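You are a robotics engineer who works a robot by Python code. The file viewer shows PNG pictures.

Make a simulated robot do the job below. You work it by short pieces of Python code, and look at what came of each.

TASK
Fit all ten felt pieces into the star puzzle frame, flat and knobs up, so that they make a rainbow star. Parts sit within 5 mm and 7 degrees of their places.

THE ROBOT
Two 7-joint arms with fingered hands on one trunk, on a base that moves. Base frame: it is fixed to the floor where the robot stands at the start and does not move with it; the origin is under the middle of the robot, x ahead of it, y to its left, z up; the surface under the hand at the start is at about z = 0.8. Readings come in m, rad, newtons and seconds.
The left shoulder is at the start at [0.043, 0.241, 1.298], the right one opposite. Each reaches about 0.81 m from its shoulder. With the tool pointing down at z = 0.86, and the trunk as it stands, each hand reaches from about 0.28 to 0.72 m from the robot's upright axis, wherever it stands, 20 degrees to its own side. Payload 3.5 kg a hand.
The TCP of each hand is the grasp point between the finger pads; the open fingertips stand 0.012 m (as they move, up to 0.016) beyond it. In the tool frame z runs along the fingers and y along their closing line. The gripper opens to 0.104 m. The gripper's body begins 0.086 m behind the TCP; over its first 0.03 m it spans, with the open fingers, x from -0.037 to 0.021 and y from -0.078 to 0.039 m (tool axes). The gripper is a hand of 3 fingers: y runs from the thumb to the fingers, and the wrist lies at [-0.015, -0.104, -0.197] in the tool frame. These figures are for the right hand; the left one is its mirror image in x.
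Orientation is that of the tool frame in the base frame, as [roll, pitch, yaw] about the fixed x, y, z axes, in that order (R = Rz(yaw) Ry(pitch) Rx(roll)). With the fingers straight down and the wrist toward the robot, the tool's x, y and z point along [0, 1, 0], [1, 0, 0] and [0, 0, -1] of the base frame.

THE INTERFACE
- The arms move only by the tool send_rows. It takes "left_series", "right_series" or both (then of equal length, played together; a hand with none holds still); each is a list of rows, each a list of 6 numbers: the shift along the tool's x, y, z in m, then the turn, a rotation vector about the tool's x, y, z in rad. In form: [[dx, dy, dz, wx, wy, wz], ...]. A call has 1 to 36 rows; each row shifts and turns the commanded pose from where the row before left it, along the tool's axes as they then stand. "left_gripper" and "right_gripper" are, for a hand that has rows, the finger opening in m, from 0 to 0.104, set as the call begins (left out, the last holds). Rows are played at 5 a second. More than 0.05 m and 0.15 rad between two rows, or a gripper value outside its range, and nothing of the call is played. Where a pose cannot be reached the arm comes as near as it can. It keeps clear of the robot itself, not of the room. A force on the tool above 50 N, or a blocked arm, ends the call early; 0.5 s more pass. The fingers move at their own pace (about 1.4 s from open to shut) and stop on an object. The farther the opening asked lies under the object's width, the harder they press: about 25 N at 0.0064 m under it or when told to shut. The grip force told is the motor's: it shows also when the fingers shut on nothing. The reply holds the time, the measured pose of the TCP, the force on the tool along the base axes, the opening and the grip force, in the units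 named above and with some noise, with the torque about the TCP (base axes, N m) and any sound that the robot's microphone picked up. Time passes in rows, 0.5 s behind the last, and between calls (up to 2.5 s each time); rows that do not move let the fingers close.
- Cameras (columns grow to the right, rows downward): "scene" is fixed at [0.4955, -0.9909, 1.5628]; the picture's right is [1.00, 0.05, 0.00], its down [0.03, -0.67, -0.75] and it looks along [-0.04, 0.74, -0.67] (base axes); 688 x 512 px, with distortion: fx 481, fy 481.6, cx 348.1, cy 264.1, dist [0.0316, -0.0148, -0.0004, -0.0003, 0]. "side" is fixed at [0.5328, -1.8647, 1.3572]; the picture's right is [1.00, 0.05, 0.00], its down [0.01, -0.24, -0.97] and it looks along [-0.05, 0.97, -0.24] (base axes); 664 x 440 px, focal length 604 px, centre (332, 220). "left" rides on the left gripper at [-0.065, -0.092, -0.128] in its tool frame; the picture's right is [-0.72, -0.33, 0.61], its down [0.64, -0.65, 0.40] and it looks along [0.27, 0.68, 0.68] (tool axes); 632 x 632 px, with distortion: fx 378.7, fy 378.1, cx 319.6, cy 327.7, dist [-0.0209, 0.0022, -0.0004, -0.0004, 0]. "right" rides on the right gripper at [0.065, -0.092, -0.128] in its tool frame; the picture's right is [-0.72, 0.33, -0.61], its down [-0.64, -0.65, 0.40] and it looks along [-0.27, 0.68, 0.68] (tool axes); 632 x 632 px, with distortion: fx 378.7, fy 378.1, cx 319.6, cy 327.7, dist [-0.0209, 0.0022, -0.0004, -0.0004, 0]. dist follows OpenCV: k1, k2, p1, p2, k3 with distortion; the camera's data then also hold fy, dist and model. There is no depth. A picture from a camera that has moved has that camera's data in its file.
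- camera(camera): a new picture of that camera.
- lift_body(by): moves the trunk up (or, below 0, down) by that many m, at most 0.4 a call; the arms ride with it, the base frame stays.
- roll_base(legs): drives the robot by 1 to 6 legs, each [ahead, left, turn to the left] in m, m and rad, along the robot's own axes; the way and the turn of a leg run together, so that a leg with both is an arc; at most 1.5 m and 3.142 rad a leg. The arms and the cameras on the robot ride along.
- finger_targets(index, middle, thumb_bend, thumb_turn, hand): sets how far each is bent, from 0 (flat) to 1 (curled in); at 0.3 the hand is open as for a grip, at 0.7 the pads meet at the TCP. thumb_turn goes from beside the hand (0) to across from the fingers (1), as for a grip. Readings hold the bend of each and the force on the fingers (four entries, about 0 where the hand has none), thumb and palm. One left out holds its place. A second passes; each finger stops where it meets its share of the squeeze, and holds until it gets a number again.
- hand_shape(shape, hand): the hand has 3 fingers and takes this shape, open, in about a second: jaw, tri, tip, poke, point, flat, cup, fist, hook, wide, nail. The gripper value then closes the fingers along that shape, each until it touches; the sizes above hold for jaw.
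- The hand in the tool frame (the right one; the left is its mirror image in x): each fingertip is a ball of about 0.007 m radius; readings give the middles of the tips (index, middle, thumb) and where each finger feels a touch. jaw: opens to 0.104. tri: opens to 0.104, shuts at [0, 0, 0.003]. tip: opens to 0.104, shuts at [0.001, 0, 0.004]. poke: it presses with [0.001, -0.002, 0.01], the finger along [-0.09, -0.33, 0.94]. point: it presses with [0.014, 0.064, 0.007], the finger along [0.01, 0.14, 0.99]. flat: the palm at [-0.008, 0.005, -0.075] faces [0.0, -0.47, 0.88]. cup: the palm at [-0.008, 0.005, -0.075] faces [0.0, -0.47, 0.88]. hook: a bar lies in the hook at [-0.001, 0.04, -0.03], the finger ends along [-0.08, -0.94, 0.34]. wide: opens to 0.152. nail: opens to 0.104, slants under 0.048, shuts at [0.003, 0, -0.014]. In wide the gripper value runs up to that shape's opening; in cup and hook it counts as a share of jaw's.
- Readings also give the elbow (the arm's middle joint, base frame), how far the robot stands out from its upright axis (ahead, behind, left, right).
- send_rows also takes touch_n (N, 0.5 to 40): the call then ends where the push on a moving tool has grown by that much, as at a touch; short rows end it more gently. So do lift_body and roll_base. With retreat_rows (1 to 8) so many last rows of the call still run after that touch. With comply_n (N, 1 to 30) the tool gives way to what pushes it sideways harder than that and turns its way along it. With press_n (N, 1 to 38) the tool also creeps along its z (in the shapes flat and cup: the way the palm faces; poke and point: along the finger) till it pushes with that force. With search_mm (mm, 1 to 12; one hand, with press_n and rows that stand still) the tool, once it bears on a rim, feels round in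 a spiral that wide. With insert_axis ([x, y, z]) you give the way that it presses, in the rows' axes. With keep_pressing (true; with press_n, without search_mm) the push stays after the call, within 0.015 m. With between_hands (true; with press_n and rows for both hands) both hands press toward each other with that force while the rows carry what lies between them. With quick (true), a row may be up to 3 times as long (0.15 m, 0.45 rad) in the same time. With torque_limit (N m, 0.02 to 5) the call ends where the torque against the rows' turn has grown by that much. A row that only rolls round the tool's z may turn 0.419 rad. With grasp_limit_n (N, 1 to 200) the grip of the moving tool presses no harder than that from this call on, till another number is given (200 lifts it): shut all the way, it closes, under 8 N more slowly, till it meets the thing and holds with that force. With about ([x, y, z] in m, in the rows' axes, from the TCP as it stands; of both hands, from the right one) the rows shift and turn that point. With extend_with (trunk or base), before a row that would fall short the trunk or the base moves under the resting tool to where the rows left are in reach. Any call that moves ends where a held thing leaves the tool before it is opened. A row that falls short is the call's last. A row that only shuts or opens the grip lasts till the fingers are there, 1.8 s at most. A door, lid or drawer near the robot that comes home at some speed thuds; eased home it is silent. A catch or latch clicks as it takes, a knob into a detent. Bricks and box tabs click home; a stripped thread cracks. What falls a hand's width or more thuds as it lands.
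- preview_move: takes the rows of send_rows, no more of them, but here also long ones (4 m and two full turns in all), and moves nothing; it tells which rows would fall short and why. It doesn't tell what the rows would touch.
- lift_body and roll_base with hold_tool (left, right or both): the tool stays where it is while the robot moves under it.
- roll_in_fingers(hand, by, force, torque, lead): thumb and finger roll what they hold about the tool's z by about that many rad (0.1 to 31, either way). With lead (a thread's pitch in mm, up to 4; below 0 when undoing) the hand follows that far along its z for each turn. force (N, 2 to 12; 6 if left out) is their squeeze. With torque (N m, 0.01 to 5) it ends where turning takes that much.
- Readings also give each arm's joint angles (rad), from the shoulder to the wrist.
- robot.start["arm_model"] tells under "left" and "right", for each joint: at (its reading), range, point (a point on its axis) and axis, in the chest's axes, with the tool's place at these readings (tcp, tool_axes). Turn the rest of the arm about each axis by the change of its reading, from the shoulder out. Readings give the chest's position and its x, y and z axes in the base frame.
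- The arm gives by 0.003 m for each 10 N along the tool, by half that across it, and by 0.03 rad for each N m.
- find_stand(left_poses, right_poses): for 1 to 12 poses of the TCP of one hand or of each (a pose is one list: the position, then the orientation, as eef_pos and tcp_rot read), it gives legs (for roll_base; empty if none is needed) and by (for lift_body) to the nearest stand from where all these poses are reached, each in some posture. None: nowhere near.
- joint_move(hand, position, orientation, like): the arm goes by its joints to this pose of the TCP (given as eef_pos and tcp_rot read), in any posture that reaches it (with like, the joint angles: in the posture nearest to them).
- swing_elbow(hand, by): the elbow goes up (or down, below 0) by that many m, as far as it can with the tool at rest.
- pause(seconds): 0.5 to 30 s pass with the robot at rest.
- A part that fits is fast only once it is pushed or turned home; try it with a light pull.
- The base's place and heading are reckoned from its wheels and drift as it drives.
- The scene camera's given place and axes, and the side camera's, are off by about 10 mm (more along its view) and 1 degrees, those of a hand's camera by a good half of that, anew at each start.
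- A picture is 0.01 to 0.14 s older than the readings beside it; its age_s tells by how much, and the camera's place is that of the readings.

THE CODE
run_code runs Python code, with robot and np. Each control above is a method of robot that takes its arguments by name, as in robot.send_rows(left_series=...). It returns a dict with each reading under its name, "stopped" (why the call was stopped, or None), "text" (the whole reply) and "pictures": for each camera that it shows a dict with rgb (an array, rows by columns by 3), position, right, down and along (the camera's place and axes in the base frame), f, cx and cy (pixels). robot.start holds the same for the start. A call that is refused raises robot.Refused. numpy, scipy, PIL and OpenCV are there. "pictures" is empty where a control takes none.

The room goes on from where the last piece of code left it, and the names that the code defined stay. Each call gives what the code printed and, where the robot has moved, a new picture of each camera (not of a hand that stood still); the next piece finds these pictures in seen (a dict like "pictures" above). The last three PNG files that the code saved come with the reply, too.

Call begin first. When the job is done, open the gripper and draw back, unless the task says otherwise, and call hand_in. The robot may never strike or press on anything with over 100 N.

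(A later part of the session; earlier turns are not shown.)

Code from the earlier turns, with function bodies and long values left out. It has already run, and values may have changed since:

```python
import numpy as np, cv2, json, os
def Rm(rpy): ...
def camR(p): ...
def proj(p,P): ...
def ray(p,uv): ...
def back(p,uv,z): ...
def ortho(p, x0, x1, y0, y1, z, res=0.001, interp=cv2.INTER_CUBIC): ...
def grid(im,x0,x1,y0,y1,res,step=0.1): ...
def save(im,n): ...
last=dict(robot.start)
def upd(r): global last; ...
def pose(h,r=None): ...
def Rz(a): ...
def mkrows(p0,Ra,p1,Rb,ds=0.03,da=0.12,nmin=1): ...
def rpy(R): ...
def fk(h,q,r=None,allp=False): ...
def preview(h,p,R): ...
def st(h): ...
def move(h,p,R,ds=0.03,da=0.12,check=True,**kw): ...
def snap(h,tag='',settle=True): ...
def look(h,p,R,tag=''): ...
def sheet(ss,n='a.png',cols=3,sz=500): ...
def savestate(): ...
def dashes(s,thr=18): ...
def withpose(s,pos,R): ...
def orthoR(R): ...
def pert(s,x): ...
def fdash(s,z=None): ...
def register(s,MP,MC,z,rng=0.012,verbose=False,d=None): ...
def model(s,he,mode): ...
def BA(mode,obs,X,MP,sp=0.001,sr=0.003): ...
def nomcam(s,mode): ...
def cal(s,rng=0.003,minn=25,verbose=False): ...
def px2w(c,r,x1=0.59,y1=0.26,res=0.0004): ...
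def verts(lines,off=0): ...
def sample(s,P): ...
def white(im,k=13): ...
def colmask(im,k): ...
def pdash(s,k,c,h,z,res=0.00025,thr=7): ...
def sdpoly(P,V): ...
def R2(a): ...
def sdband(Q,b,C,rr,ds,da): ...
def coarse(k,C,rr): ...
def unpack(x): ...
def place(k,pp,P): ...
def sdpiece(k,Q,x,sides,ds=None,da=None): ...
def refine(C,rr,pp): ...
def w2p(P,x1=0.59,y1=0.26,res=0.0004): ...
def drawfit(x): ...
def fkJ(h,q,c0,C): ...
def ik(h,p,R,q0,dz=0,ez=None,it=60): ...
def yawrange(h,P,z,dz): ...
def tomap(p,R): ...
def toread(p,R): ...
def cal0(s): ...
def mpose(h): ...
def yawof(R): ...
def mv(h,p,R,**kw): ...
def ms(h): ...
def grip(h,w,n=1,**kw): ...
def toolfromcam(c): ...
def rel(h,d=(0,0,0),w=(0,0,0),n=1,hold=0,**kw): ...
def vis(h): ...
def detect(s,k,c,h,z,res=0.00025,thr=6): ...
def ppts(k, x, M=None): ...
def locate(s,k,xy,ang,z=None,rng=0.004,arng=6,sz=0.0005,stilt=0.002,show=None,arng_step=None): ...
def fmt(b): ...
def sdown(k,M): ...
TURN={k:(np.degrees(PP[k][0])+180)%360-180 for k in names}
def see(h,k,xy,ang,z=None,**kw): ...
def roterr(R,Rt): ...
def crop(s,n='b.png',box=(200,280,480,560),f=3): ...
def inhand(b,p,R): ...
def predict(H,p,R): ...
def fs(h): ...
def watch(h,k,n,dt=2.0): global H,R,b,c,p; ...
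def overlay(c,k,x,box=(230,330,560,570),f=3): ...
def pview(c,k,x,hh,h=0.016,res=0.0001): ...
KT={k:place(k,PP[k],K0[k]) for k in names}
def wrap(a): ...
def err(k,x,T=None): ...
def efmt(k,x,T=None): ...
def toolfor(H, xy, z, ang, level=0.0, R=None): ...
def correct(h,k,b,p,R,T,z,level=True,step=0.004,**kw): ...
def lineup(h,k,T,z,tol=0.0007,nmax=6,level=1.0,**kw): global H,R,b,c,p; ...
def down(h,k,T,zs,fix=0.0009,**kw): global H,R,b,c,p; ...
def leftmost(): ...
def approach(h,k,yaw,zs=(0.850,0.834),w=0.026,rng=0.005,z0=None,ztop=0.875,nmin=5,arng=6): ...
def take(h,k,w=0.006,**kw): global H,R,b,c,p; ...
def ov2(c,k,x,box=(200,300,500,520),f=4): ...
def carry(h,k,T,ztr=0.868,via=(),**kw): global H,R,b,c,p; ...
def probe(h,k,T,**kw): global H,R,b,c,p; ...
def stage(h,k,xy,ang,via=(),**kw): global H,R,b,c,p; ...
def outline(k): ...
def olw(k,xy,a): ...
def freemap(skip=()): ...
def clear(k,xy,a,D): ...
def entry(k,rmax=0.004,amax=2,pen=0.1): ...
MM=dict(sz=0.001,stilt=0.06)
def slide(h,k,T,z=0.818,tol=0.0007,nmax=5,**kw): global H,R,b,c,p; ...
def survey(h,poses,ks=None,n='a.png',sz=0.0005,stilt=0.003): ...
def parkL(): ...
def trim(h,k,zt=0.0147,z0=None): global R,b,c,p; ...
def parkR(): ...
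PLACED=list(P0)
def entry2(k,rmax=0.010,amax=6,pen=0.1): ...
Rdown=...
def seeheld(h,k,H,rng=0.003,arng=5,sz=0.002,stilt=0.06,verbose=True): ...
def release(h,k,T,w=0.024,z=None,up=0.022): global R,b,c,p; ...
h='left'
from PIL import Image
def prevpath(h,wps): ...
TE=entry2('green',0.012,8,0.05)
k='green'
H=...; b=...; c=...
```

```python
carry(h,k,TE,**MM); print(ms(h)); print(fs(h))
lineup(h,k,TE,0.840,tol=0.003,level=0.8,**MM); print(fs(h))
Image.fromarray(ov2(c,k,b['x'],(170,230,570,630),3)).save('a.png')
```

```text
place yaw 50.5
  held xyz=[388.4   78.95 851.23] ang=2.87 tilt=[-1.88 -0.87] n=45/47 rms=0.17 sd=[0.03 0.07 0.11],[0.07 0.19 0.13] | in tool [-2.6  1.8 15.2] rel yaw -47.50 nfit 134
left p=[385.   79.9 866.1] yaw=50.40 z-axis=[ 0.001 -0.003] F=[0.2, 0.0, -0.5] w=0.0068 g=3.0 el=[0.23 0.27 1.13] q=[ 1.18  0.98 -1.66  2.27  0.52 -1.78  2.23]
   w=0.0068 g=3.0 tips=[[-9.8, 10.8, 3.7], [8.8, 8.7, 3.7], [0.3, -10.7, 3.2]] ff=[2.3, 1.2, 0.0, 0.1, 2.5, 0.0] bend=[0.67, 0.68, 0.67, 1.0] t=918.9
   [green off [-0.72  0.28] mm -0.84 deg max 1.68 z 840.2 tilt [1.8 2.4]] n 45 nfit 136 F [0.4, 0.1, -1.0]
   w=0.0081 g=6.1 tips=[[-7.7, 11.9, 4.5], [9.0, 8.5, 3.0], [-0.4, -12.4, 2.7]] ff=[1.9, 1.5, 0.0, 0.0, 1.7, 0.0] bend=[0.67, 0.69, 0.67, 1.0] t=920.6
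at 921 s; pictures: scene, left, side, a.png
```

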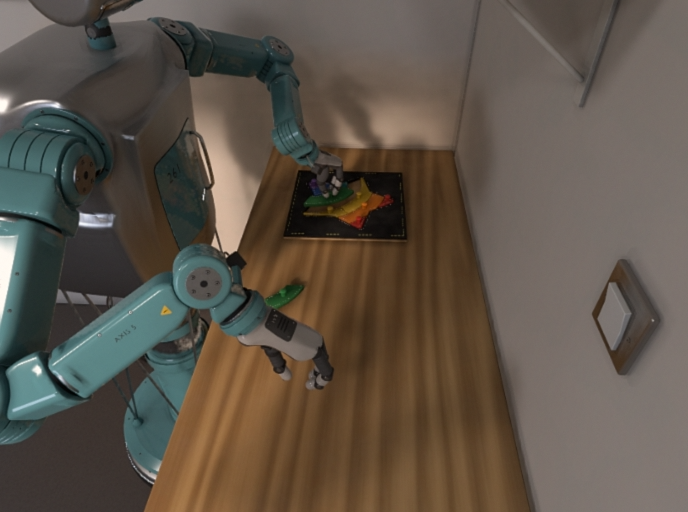

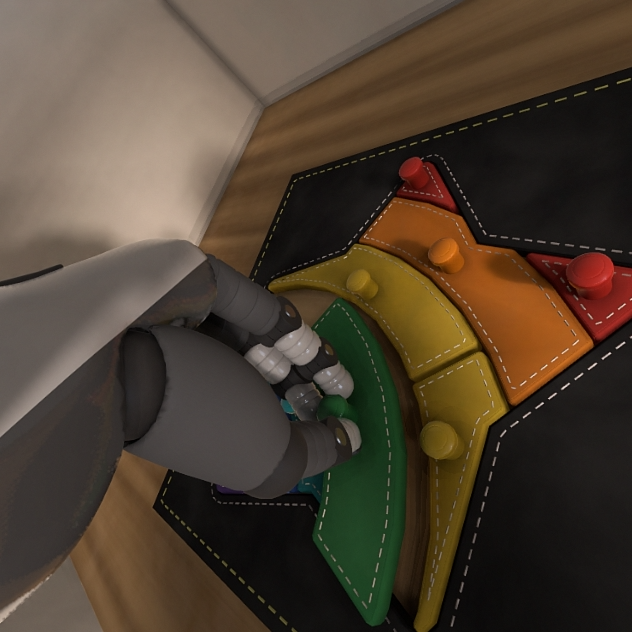

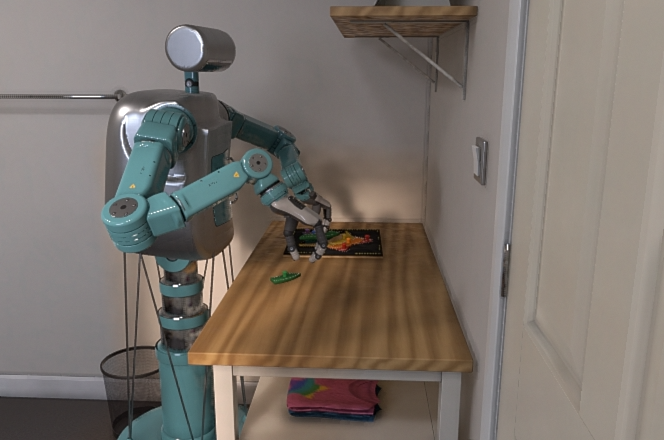

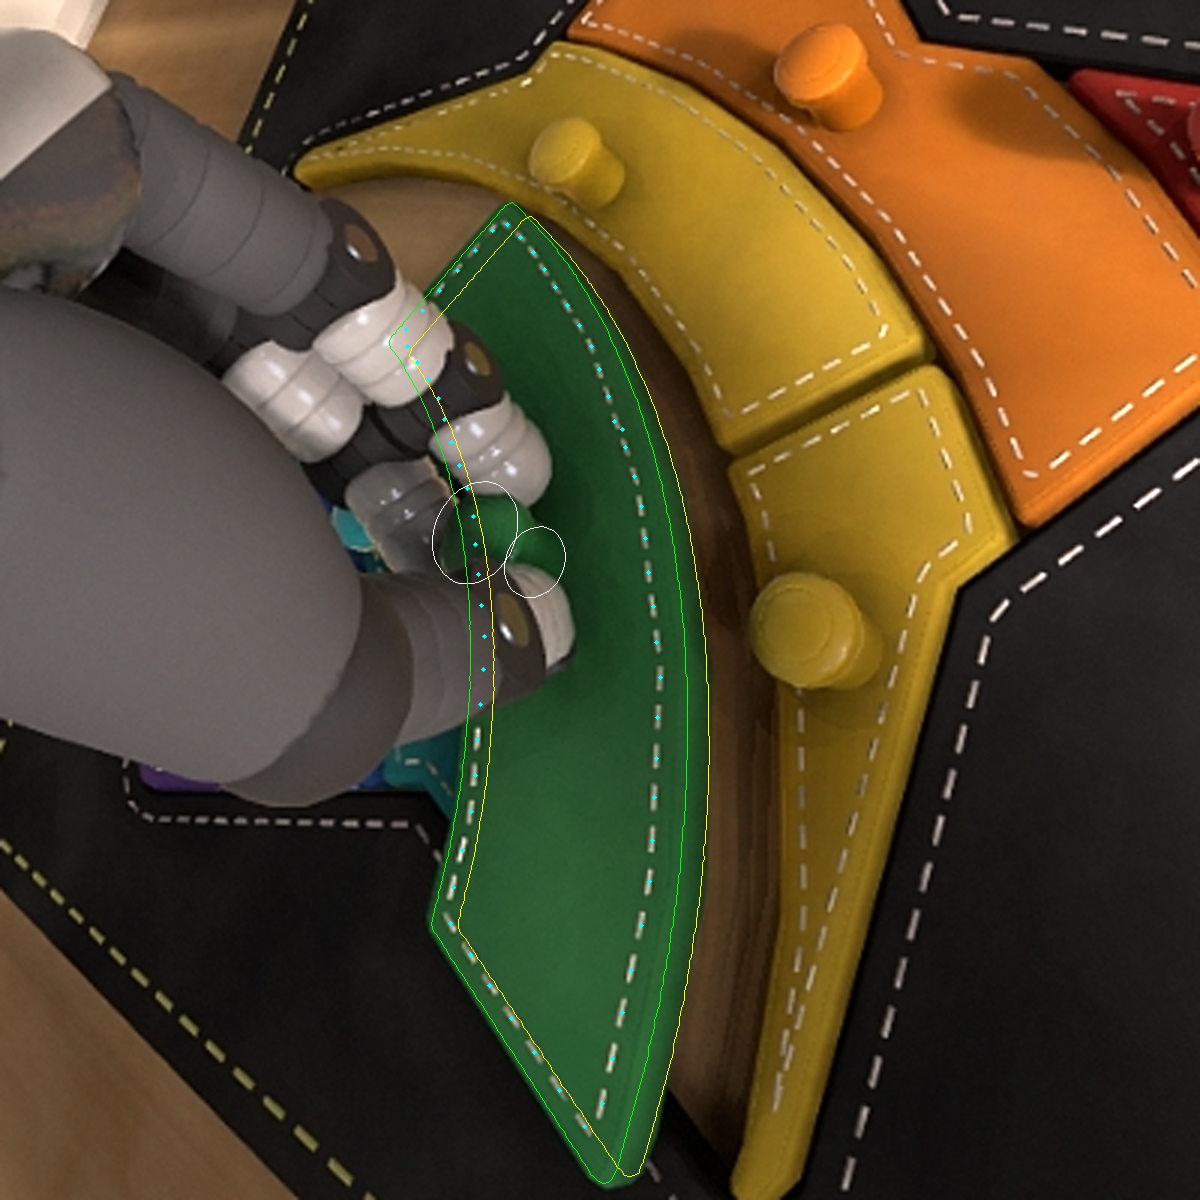

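```python
lineup(h,k,TE,0.830,tol=0.0010,level=0.8,nmax=5,**MM); print(fs(h), (H[0]*1000).round(1))
Image.fromarray(ov2(c,k,b['x'],(170,230,570,630),3)).save('a.png')
```

```text
[green off [-0.34  0.59] mm -1.64 deg max 2.73 z 829.9 tilt [-2.1  0.9]] n 43 nfit 135 F [-0.7, 0.0, -0.6]
   [green off [-0.06 -1.63] mm 1.92 deg max 3.85 z 830.5 tilt [-1.4 -1.1]] n 44 nfit 143 F [0.1, 0.7, 0.2]
   [green off [-0.43 -0.64] mm -0.85 deg max 1.48 z 829.5 tilt [-1.2 -1.1]] n 44 nfit 134 F [-1.0, 0.1, 0.6]
   [green off [0.5  1.18] mm -2.02 deg max 3.44 z 830.0 tilt [2.3 1.3]] n 44 nfit 133 F [0.0, 0.9, 0.2]
   [green off [-0.06 -0.22] mm 0.06 deg max 0.30 z 830.5 tilt [-1.3 -2. ]] n 43 nfit 126 F [-0.1, -0.6, -0.1]
   w=0.0067 g=3.0 tips=[[-8.6, 11.2, 4.2], [9.0, 9.1, 4.3], [-0.2, -11.3, 3.5]] ff=[2.1, 1.5, 0.1, 0.1, 2.7, 0.0] bend=[0.67, 0.68, 0.67, 1.0] t=927.8 [-2.9  1.2 15.4]
at 928 s; pictures: scene, left, side, a.png
```

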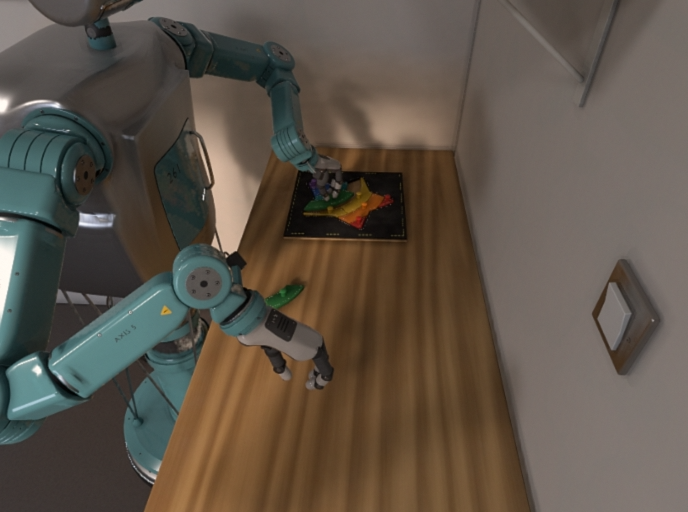

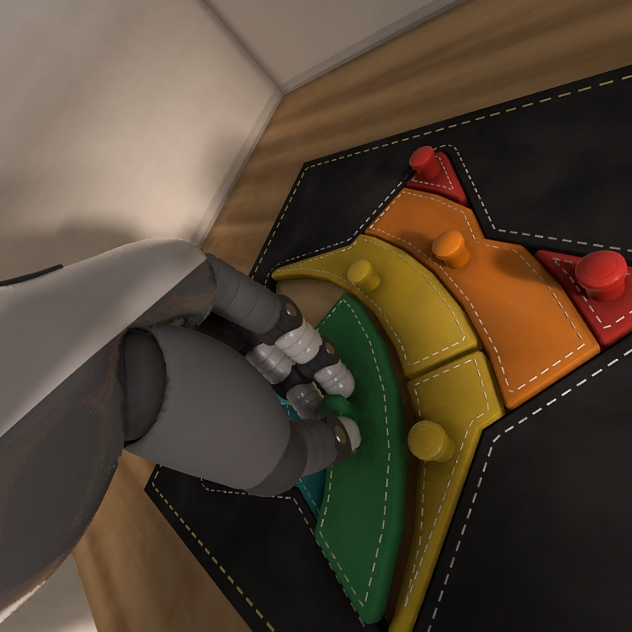

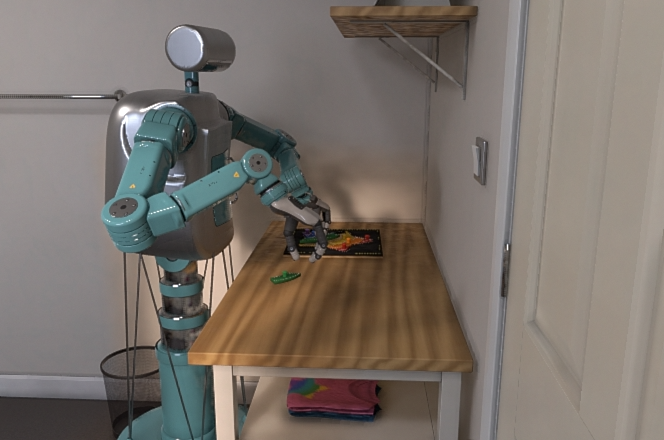

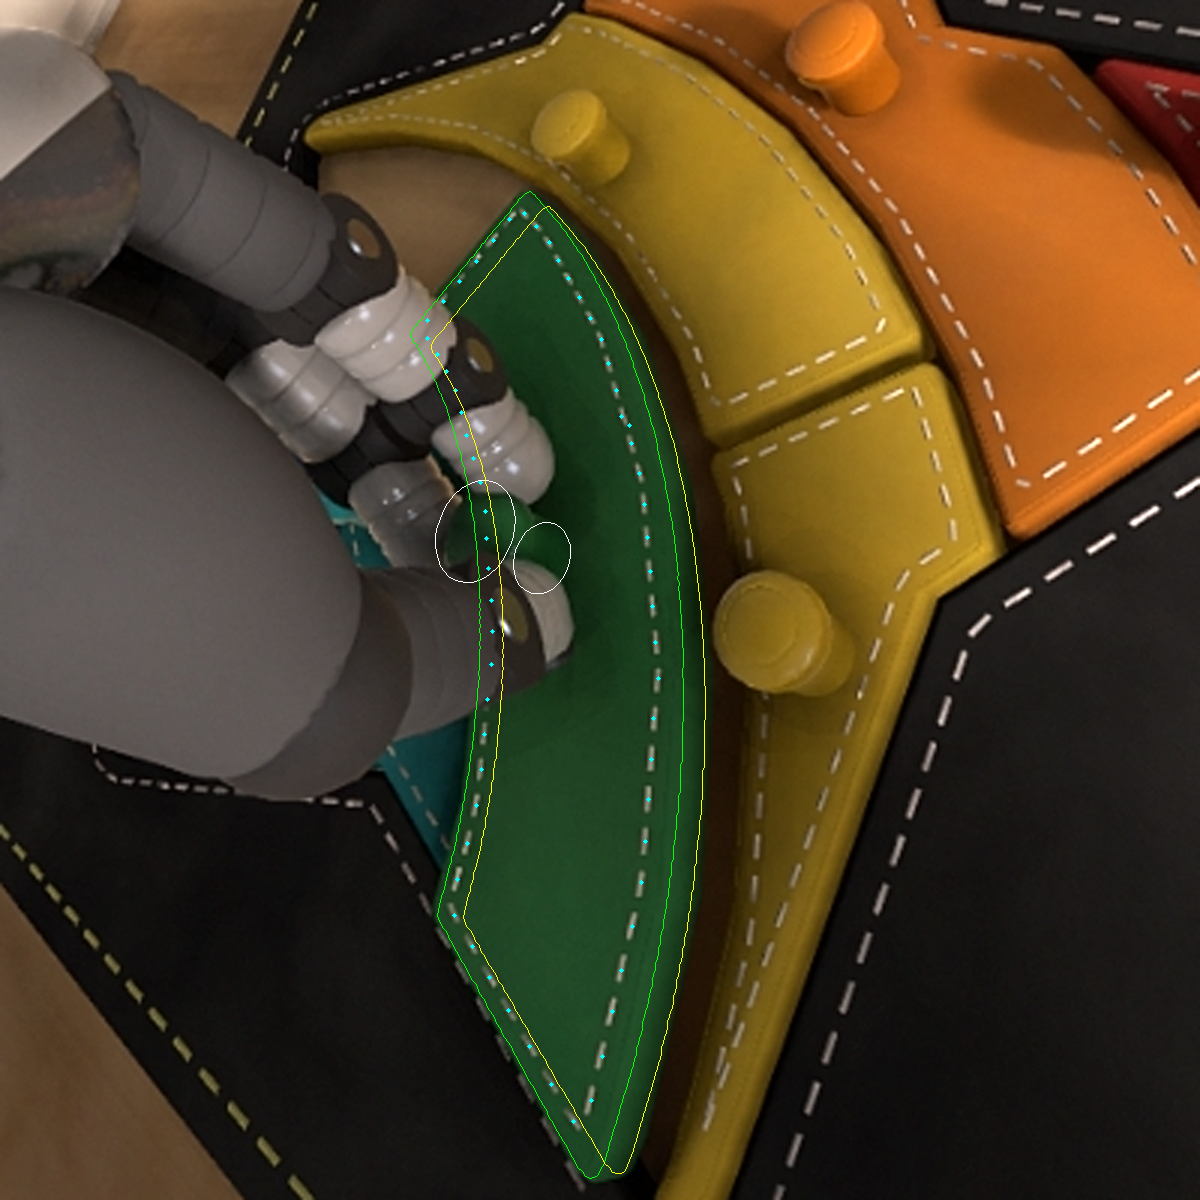

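```python
rel(h,(0,0,0.823-b['x'][2]),n=4,touch_n=3); probe(h,k,TE,**MM); print(fs(h))
Image.fromarray(ov2(c,k,b['x'],(170,230,570,630),3)).save('a.png')
```

```text
[green off [ 0.45 -0.03] mm 0.74 deg max 1.26 z 822.9 tilt [-0.9 -1.9]] tool [384.8  79.6 838.4] F [0.03, -0.08, -0.42] tq [0.03, -0.01, -0.01] ff [2.3, 1.4, 0.1, 0.0, 2.9, 0.0] in tool [-2.9  1.4 15.6]
   w=0.0067 g=3.8 tips=[[-8.6, 11.2, 4.2], [9.0, 9.1, 4.3], [-0.2, -11.3, 3.5]] ff=[2.3, 1.4, 0.1, 0.0, 2.9, 0.0] bend=[0.67, 0.68, 0.67, 1.0] t=930.5
at 931 s; pictures: scene, left, side, a.png
```

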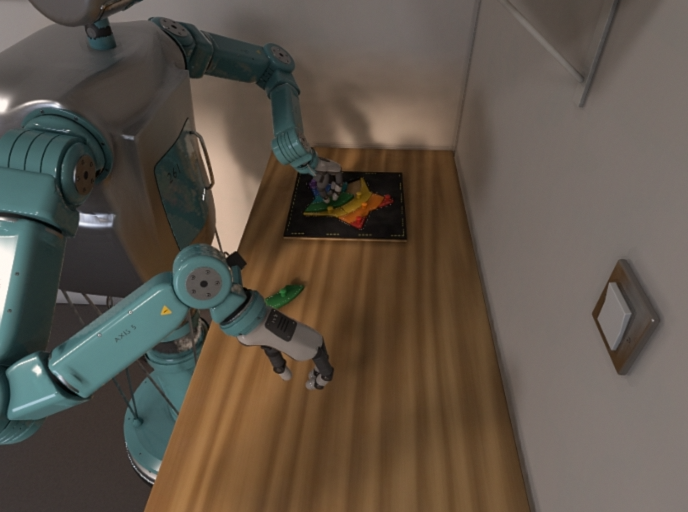

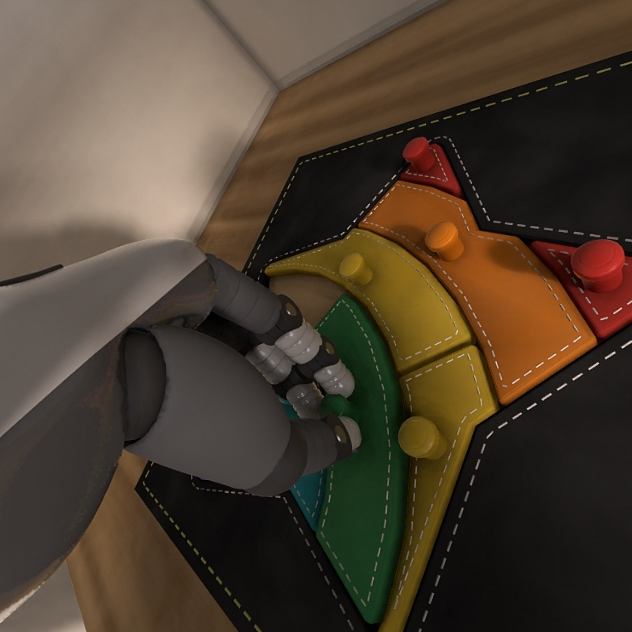

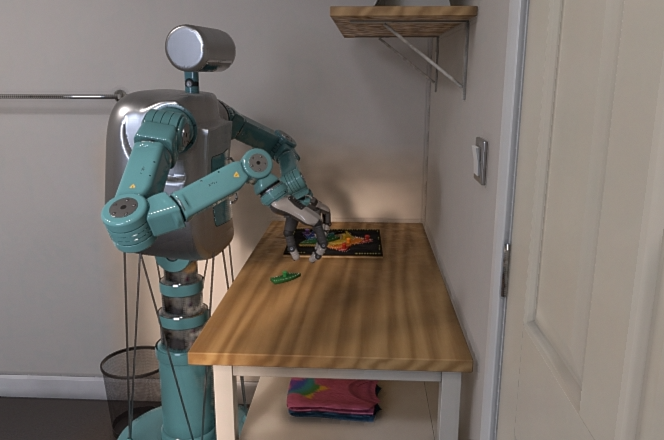

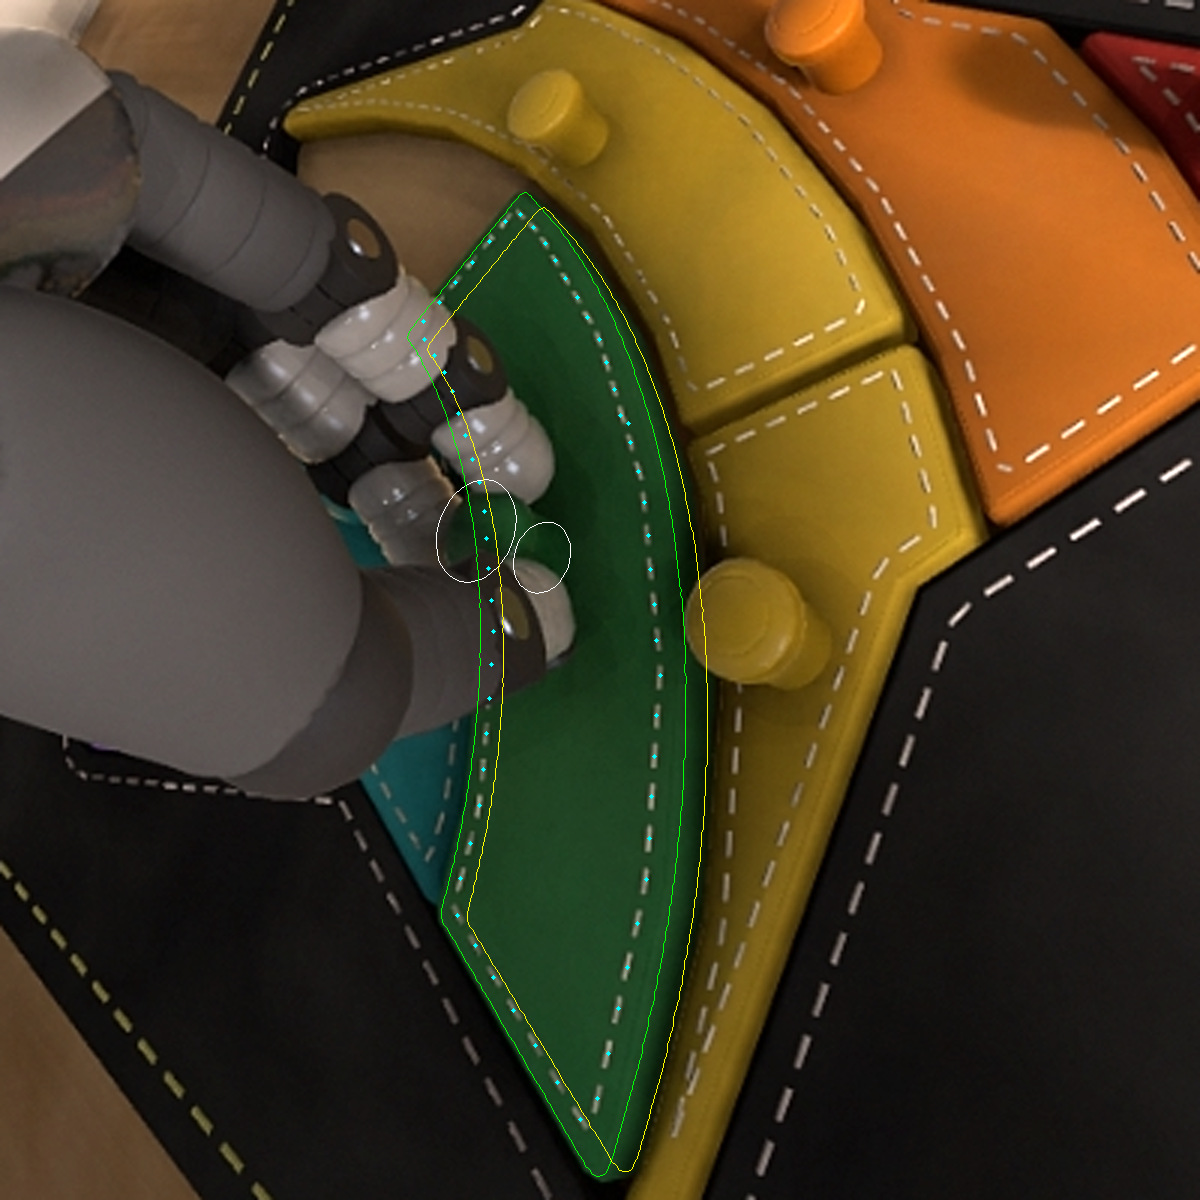

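```python
D=freemap(('green',))
for dx,dy,da in [(0,0,0),(-0.5,0,0),(-0.8,0,-0.2),(-0.8,0.2,-0.4),(-1,0.2,-0.4),(-1.2,0.3,-0.5)]:
    print(dx,dy,da,round(1000*clear('green',KT['green']+np.array([dx,dy])/1000,TURN['green']+da,D),2))
T=(KT[k]+np.array([-0.0007,0.0]),TURN[k]-0.2)
rel(h,(0,0,0.8198-b['x'][2]),n=2,touch_n=3); probe(h,k,T,**MM)
slide(h,k,T,z=0.8188,nmax=3,**MM); print(fs(h))
Image.fromarray(ov2(c,k,b['x'],(170,230,570,630),3)).save('a.png')
```

```text
0 0 0 1.35
-0.5 0 0 0.86
-0.8 0 -0.2 0.44
-0.8 0.2 -0.4 0.17
-1 0.2 -0.4 -0.12
-1.2 0.3 -0.5 -0.41
   [green off [2.15 0.98] mm 1.57 deg max 3.26 z 820.7 tilt [-0.9 -2. ]] tool [384.8  79.8 836.2] F [0.58, -0.08, -0.1] tq [-0.02, 0.0, 0.01] ff [2.3, 1.4, 0.0, 0.1, 2.9, 0.0] in tool [-2.9  1.5 15.6]
  slide [green off [-0.2   0.14] mm 0.48 deg max 0.79 z 818.3 tilt [-1.3 -1.2]] n 45 F [-0.11, 0.2, -0.26] g 3.3
  slide [green off [-0.2   0.28] mm 0.46 deg max 0.88 z 818.8 tilt [-0.5 -0.6]] n 45 F [0.13, 0.17, 0.1] g 1.5
  slide [green off [-0.13 -0.37] mm -0.07 deg max 0.44 z 818.4 tilt [-1.4 -0.6]] n 45 F [-0.37, 0.02, -0.54] g 3.5
   w=0.0072 g=3.5 tips=[[-9.6, 11.1, 4.2], [9.3, 9.6, 4.1], [-0.2, -10.8, 1.7]] ff=[2.1, 1.6, 0.0, 0.0, 2.2, 0.1] bend=[0.67, 0.69, 0.67, 1.0] t=938.4
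at 938 s; pictures: scene, left, side, a.png
```

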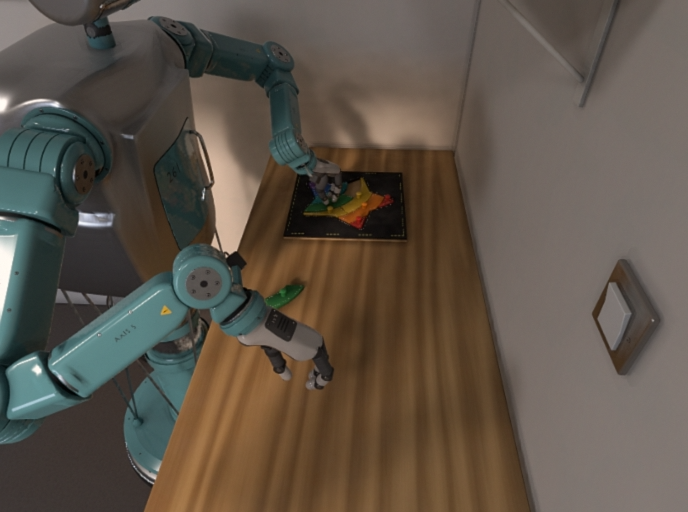

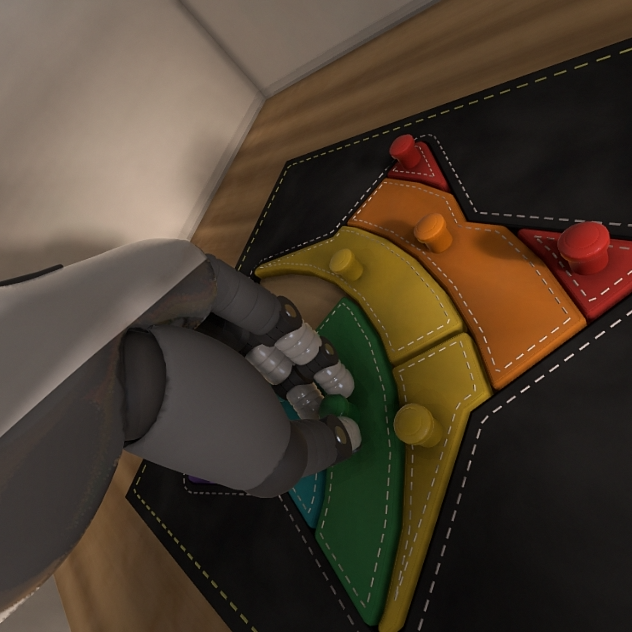

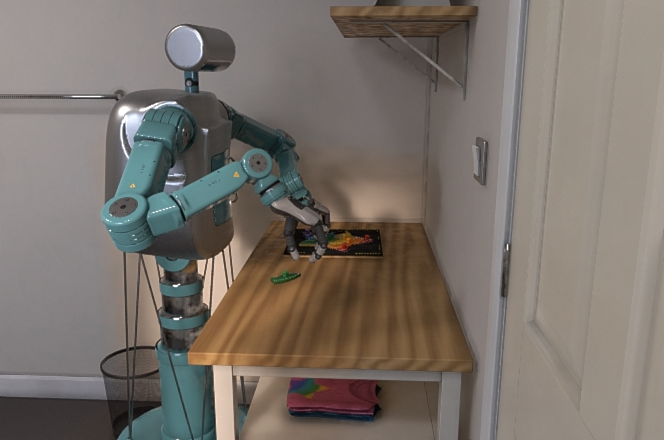

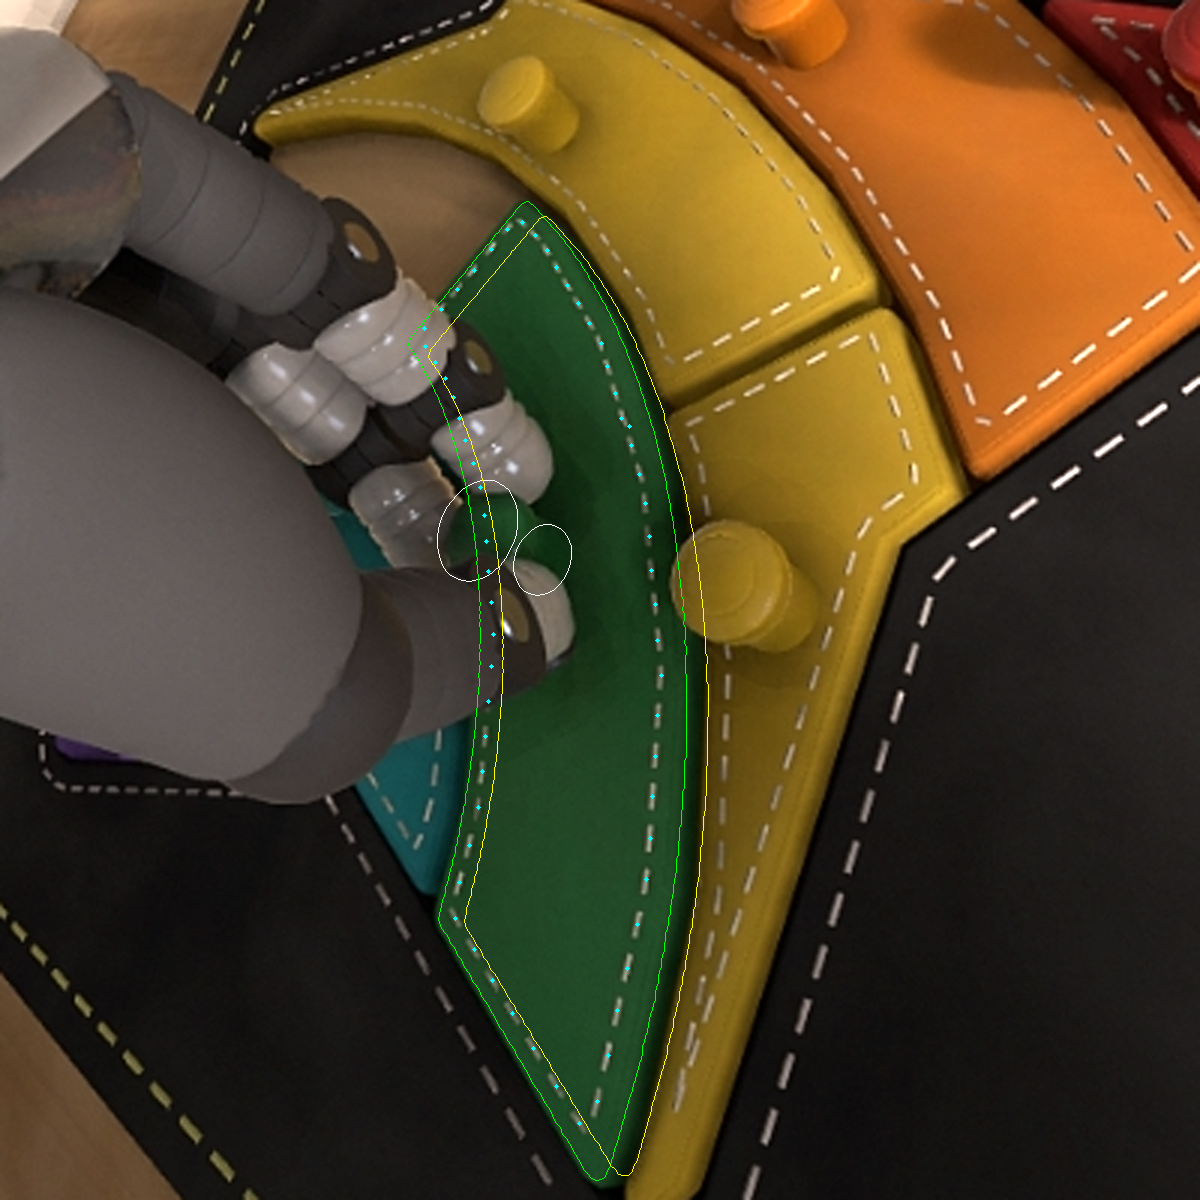

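```python
release(h,k,T); PLACED.append(k); rel(h,(0,0,0.02),n=2); savestate()
survey(h,[(np.array([0.38,0.14,0.885]),Rdown(50)),(np.array([0.42,0.19,0.88]),Rdown(15))],ks=['green','ybig','teal','ysmall'])
TE=entry2('lgreen',0.004,4,0.05)
for yaw in (-30,-15,0,15):
    print(yaw,prevpath(h,[((0.40,-0.05,0.885),Rdown(yaw)),((0.312,-0.263,0.875),Rdown(yaw)),((0.312,-0.263,0.824),Rdown(yaw))])[:300])
```

```text
open [green off [-0.05 -0.53] mm -0.12 deg max 0.65 z 817.3 tilt [ 0.2 -0.1]] n 42    w=0.0227 g=0.0 tips=[[-8.9, 18.7, 3.9], [8.7, 18.7, 3.1], [0.7, -19.6, 2.4]] ff=[0.1, 0.0, 0.1, 0.0, 0.1, 0.0] bend=[0.6, 0.61, 0.61, 1.0] t=940.7
  up   [green off [-0.12 -0.65] mm 0.07 deg max 0.72 z 817.4 tilt [ 0.1 -0. ]] n 50
   [green off [-0.81 -0.56] mm -0.14 deg max 1.03 z 817.5 tilt [ 0. -0.]] n 52 of 63 nfit 125
   [ybig off [0.47 0.15] mm 0.08 deg max 0.57 z 818.2 tilt [-0.4  0.3]] n 66 of 72 nfit 125
   [teal off [-0.57  0.26] mm -0.04 deg max 0.67 z 817.8 tilt [-0.  -0.1]] n 54 of 59 nfit 125
   [ybig off [0.98 0.58] mm 0.14 deg max 1.25 z 817.4 tilt [-0.4  0.1]] n 55 of 72 nfit 101
   [teal off [-0.45  0.59] mm -0.01 deg max 0.75 z 817.4 tilt [-0. -0.]] n 43 of 59 nfit 101
  entry lgreen shift [ 0.17 -0.72] turn -0.41 clearance 2.10
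9
-30 left hand would fall short: row 8 (row 8: the arm would meet the robot's body; short by 0.005 m and 0.0 rad; another posture of the arm reaches the last pose; with extend_with the robot looks for a place from which the rows are in reach)
left fingertips at the last pose, as now bent (base frame): [[
9
-15 left hand would fall short: row 8, 9 (row 8: the arm would meet the robot's body; short by 0.036 m and 0.0 rad; the last pose is in reach with the trunk moved by 0.05 m; with extend_with the robot looks for a place from which the rows are in reach)
left fingertips at the last pose, as now bent (base
9
0 left hand would fall short: row 8, 9 (row 8: the arm would meet the robot's body; short by 0.056 m and 0.0 rad; the last pose is in reach with the trunk moved by 0.05 m; with extend_with the robot looks for a place from which the rows are in reach)
left fingertips at the last pose, as now bent (base
9
15 left hand would fall short: row 8, 9 (row 8: the arm would meet the robot's body; short by 0.057 m and 0.0 rad; the last pose is in reach with the trunk moved by 0.05 m; with extend_with the robot looks for a place from which the rows are in reach)
left fingertips at the last pose, as now bent (base
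at 947 s; pictures: scene, left, side, a.png
```

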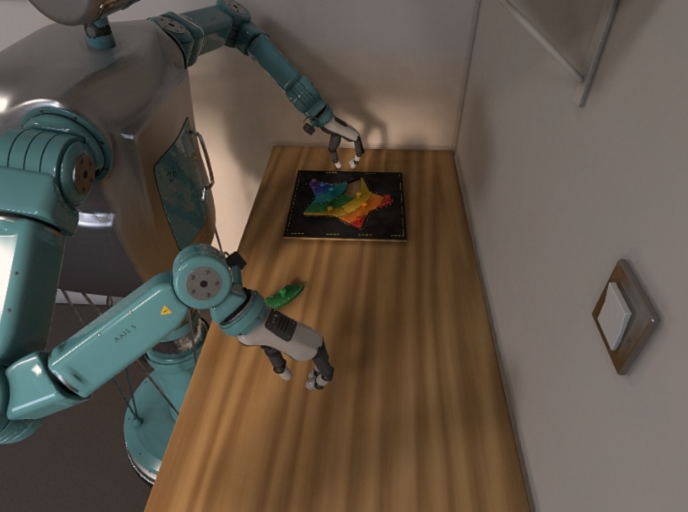

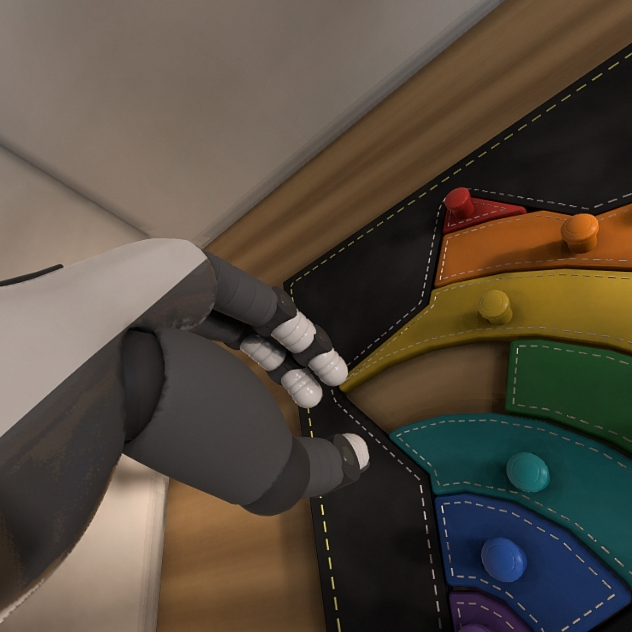

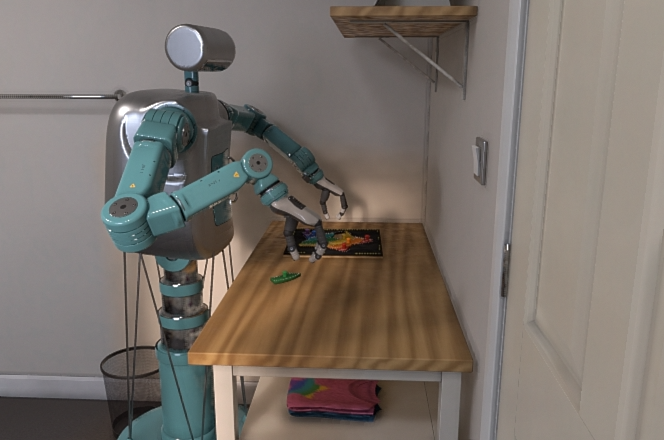

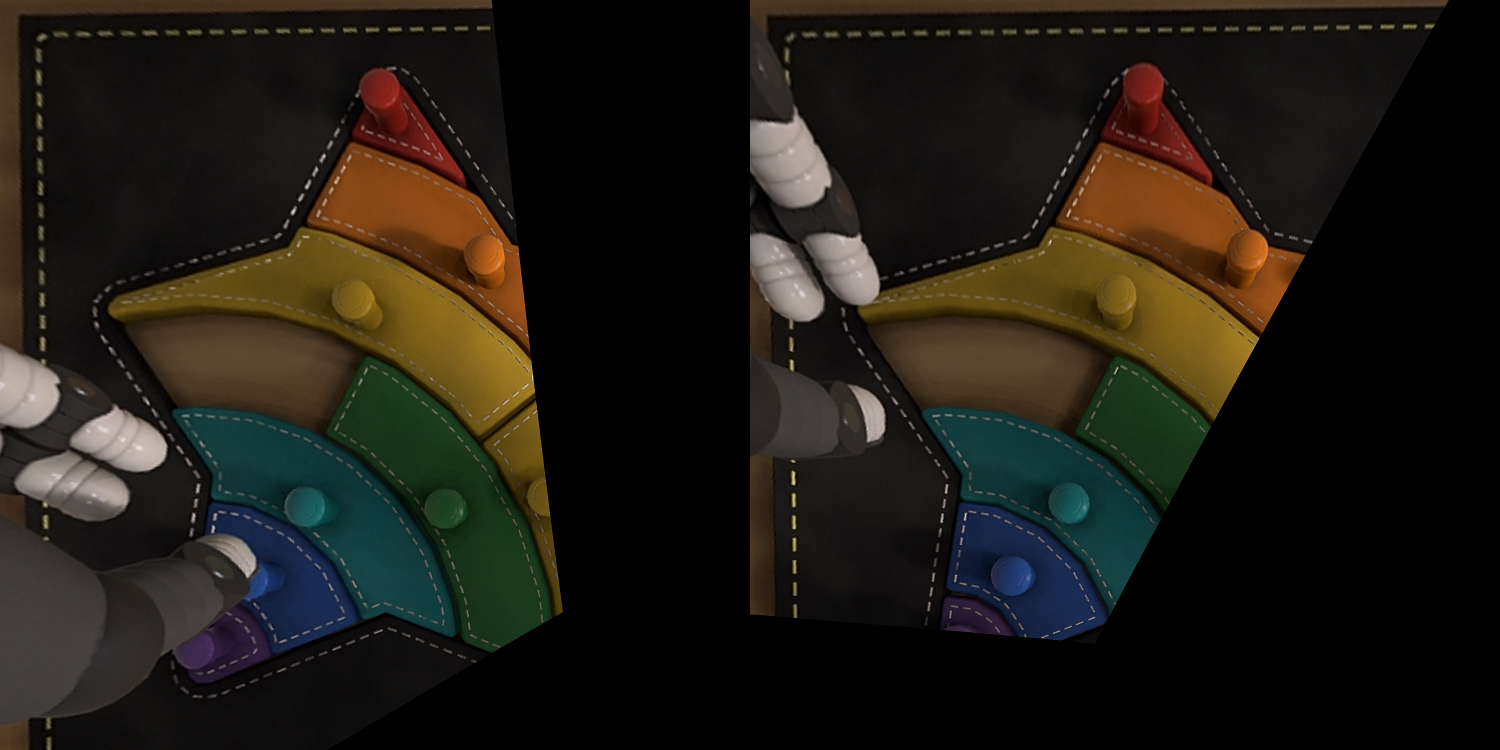

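```python
k='lgreen'
mv(h,np.array([0.43,0.0,0.89]),Rdown(-10))
r=upd(robot.lift_body(by=0.05)); print(r['stopped'], last['chest position']); print(ms(h)); print(ms('right'))
for yaw in (-45,-30,-15,0):
    print(yaw,prevpath(h,[((0.40,-0.12,0.885),Rdown(yaw)),((0.312,-0.263,0.875),Rdown(yaw)),((0.312,-0.263,0.824),Rdown(yaw)),((0.312,-0.263,0.87),Rdown(yaw)),((0.42,-0.1,0.87),Rdown(yaw)),((0.445,0.164,0.87),Rdown(yaw+40)),((0.445,0.164,0.83),Rdown(yaw+40))])[:260])
```

```text
None [0.0281, -0.2104, 1.2788]
left p=[4.301e+02 8.000e-01 9.412e+02] yaw=-10.33 z-axis=[ 0.002 -0.003] F=[0.9, 0.9, -0.2] w=0.0228 g=0.0 el=[0.17 0.27 1.13] q=[ 0.72  0.96 -1.02  2.2   0.51 -1.24  0.96]
right p=[ 399.8 -581.2 1017.9] yaw=-9.81 z-axis=[ 0.001 -0.   ] F=[-0.1, -0.5, -0.4] w=0.0243 g=0.1 el=[ 0.06 -0.7   1.11] q=[ 0.    0.98  0.14  2.32  0.71 -1.5   0.68]
19
-45 every row is in reach
left fingertips at the last pose, as now bent (base frame): [[0.461, 0.151, 0.825], [0.462, 0.169, 0.825], [0.424, 0.163, 0.826]]
18
-30 every row is in reach
left fingertips at the last pose, as now bent (base frame): [[0.463, 0.156, 0.825], [0.46, 0.174, 0.825], [0.424, 0.158, 0.826]]
18
-15 every row is in reach
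left fingertips at the last pose, as now bent (base frame): [[0.463, 0.162, 0.825], [0.456, 0.178, 0.825], [0.425, 0.154, 0.826]]
18
0 every row is in reach
left fingertips at the last pose, as now bent (base frame): [[0.463, 0.167, 0.825], [0.451, 0.181, 0.825], [0.428, 0.149, 0.826]]
at 950 s; pictures: scene, right, left, side
```

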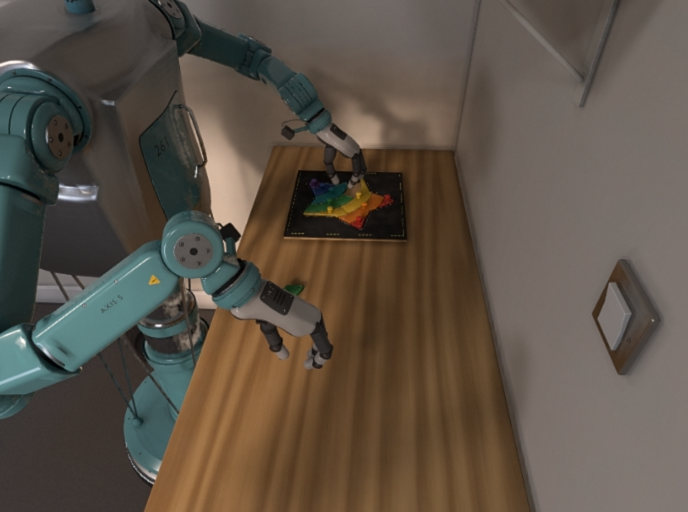

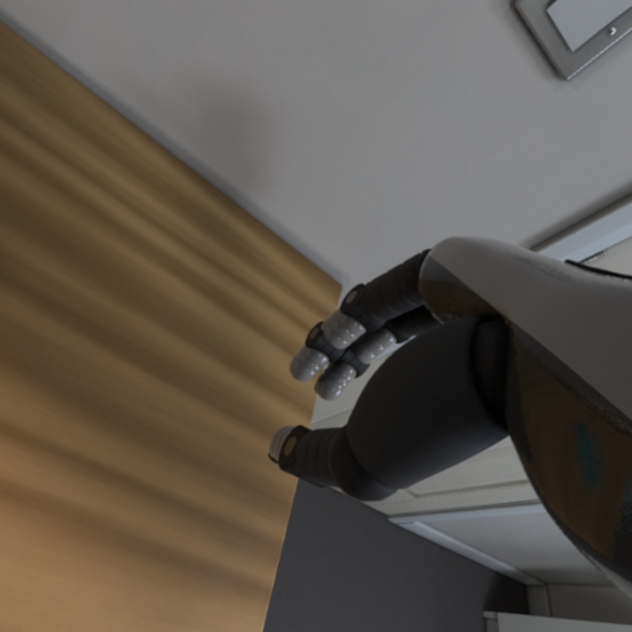

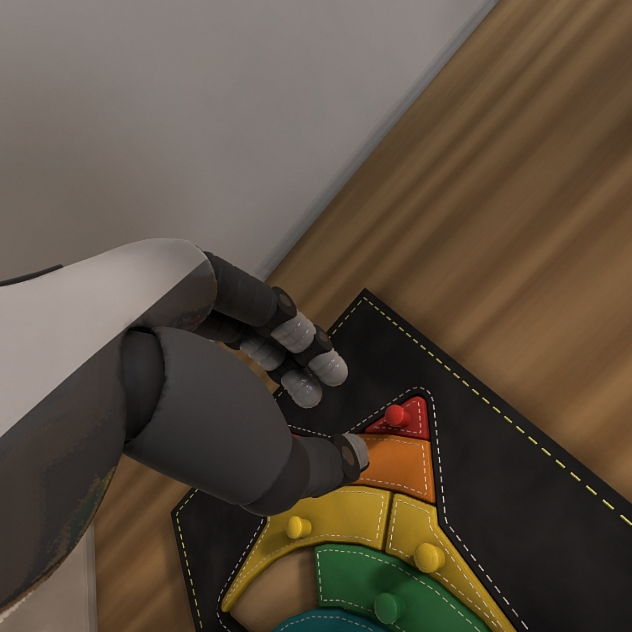

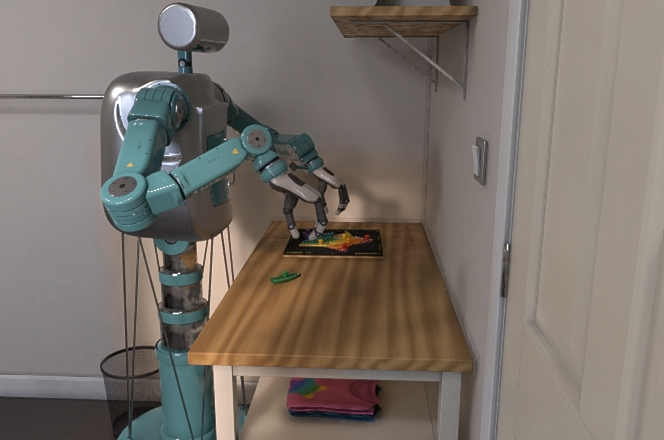

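```python
mv(h,np.array([0.38,-0.18,0.90]),Rdown(-30))
c,b,p,R=approach(h,k,-30); trim(h,k)
Image.fromarray(ov2(c,k,b['x'],(160,230,560,630),2)).save('a.png')
```

```text
see xyz=[ 312.88 -262.8   809.1 ] ang=0.06 tilt=[-0.03 -0.01] n=29/40 rms=0.19 sd=[0.15 0.04 0.25],[0.09 0.11 0.11] tool [ 311.7 -261.   850. ] nfit 0
  see xyz=[ 311.9  -263.02  808.39] ang=0.06 tilt=[0.   0.04] n=26/35 rms=0.20 sd=[0.18 0.04 0.27],[0.1  0.11 0.12] tool [ 310.7 -261.2  831.9] nfit 0
  see xyz=[ 312.24 -263.46  808.82] ang=-0.30 tilt=[-0.01  0.03] n=23/34 rms=0.29 sd=[0.21 0.06 0.32],[0.13 0.11 0.11] tool [ 309.7 -262.2  825.5] knob in tool [ 0.3  2.8 16.7]
left p=[ 309.6 -261.8  824.8] yaw=-30.44 z-axis=[ 0.003 -0.004] F=[0.1, 0.0, 0.3] w=0.0254 g=0.0 el=[0.19 0.08 1.01] q=[ 0.56  0.25 -1.44  1.88 -0.02 -1.31  1.  ]
  trim: knob in tool [ 0.6  0.4 13.6]
  trim: knob in tool [-0.6  3.  15.1]
at 961 s; pictures: scene, left, side, a.png
```

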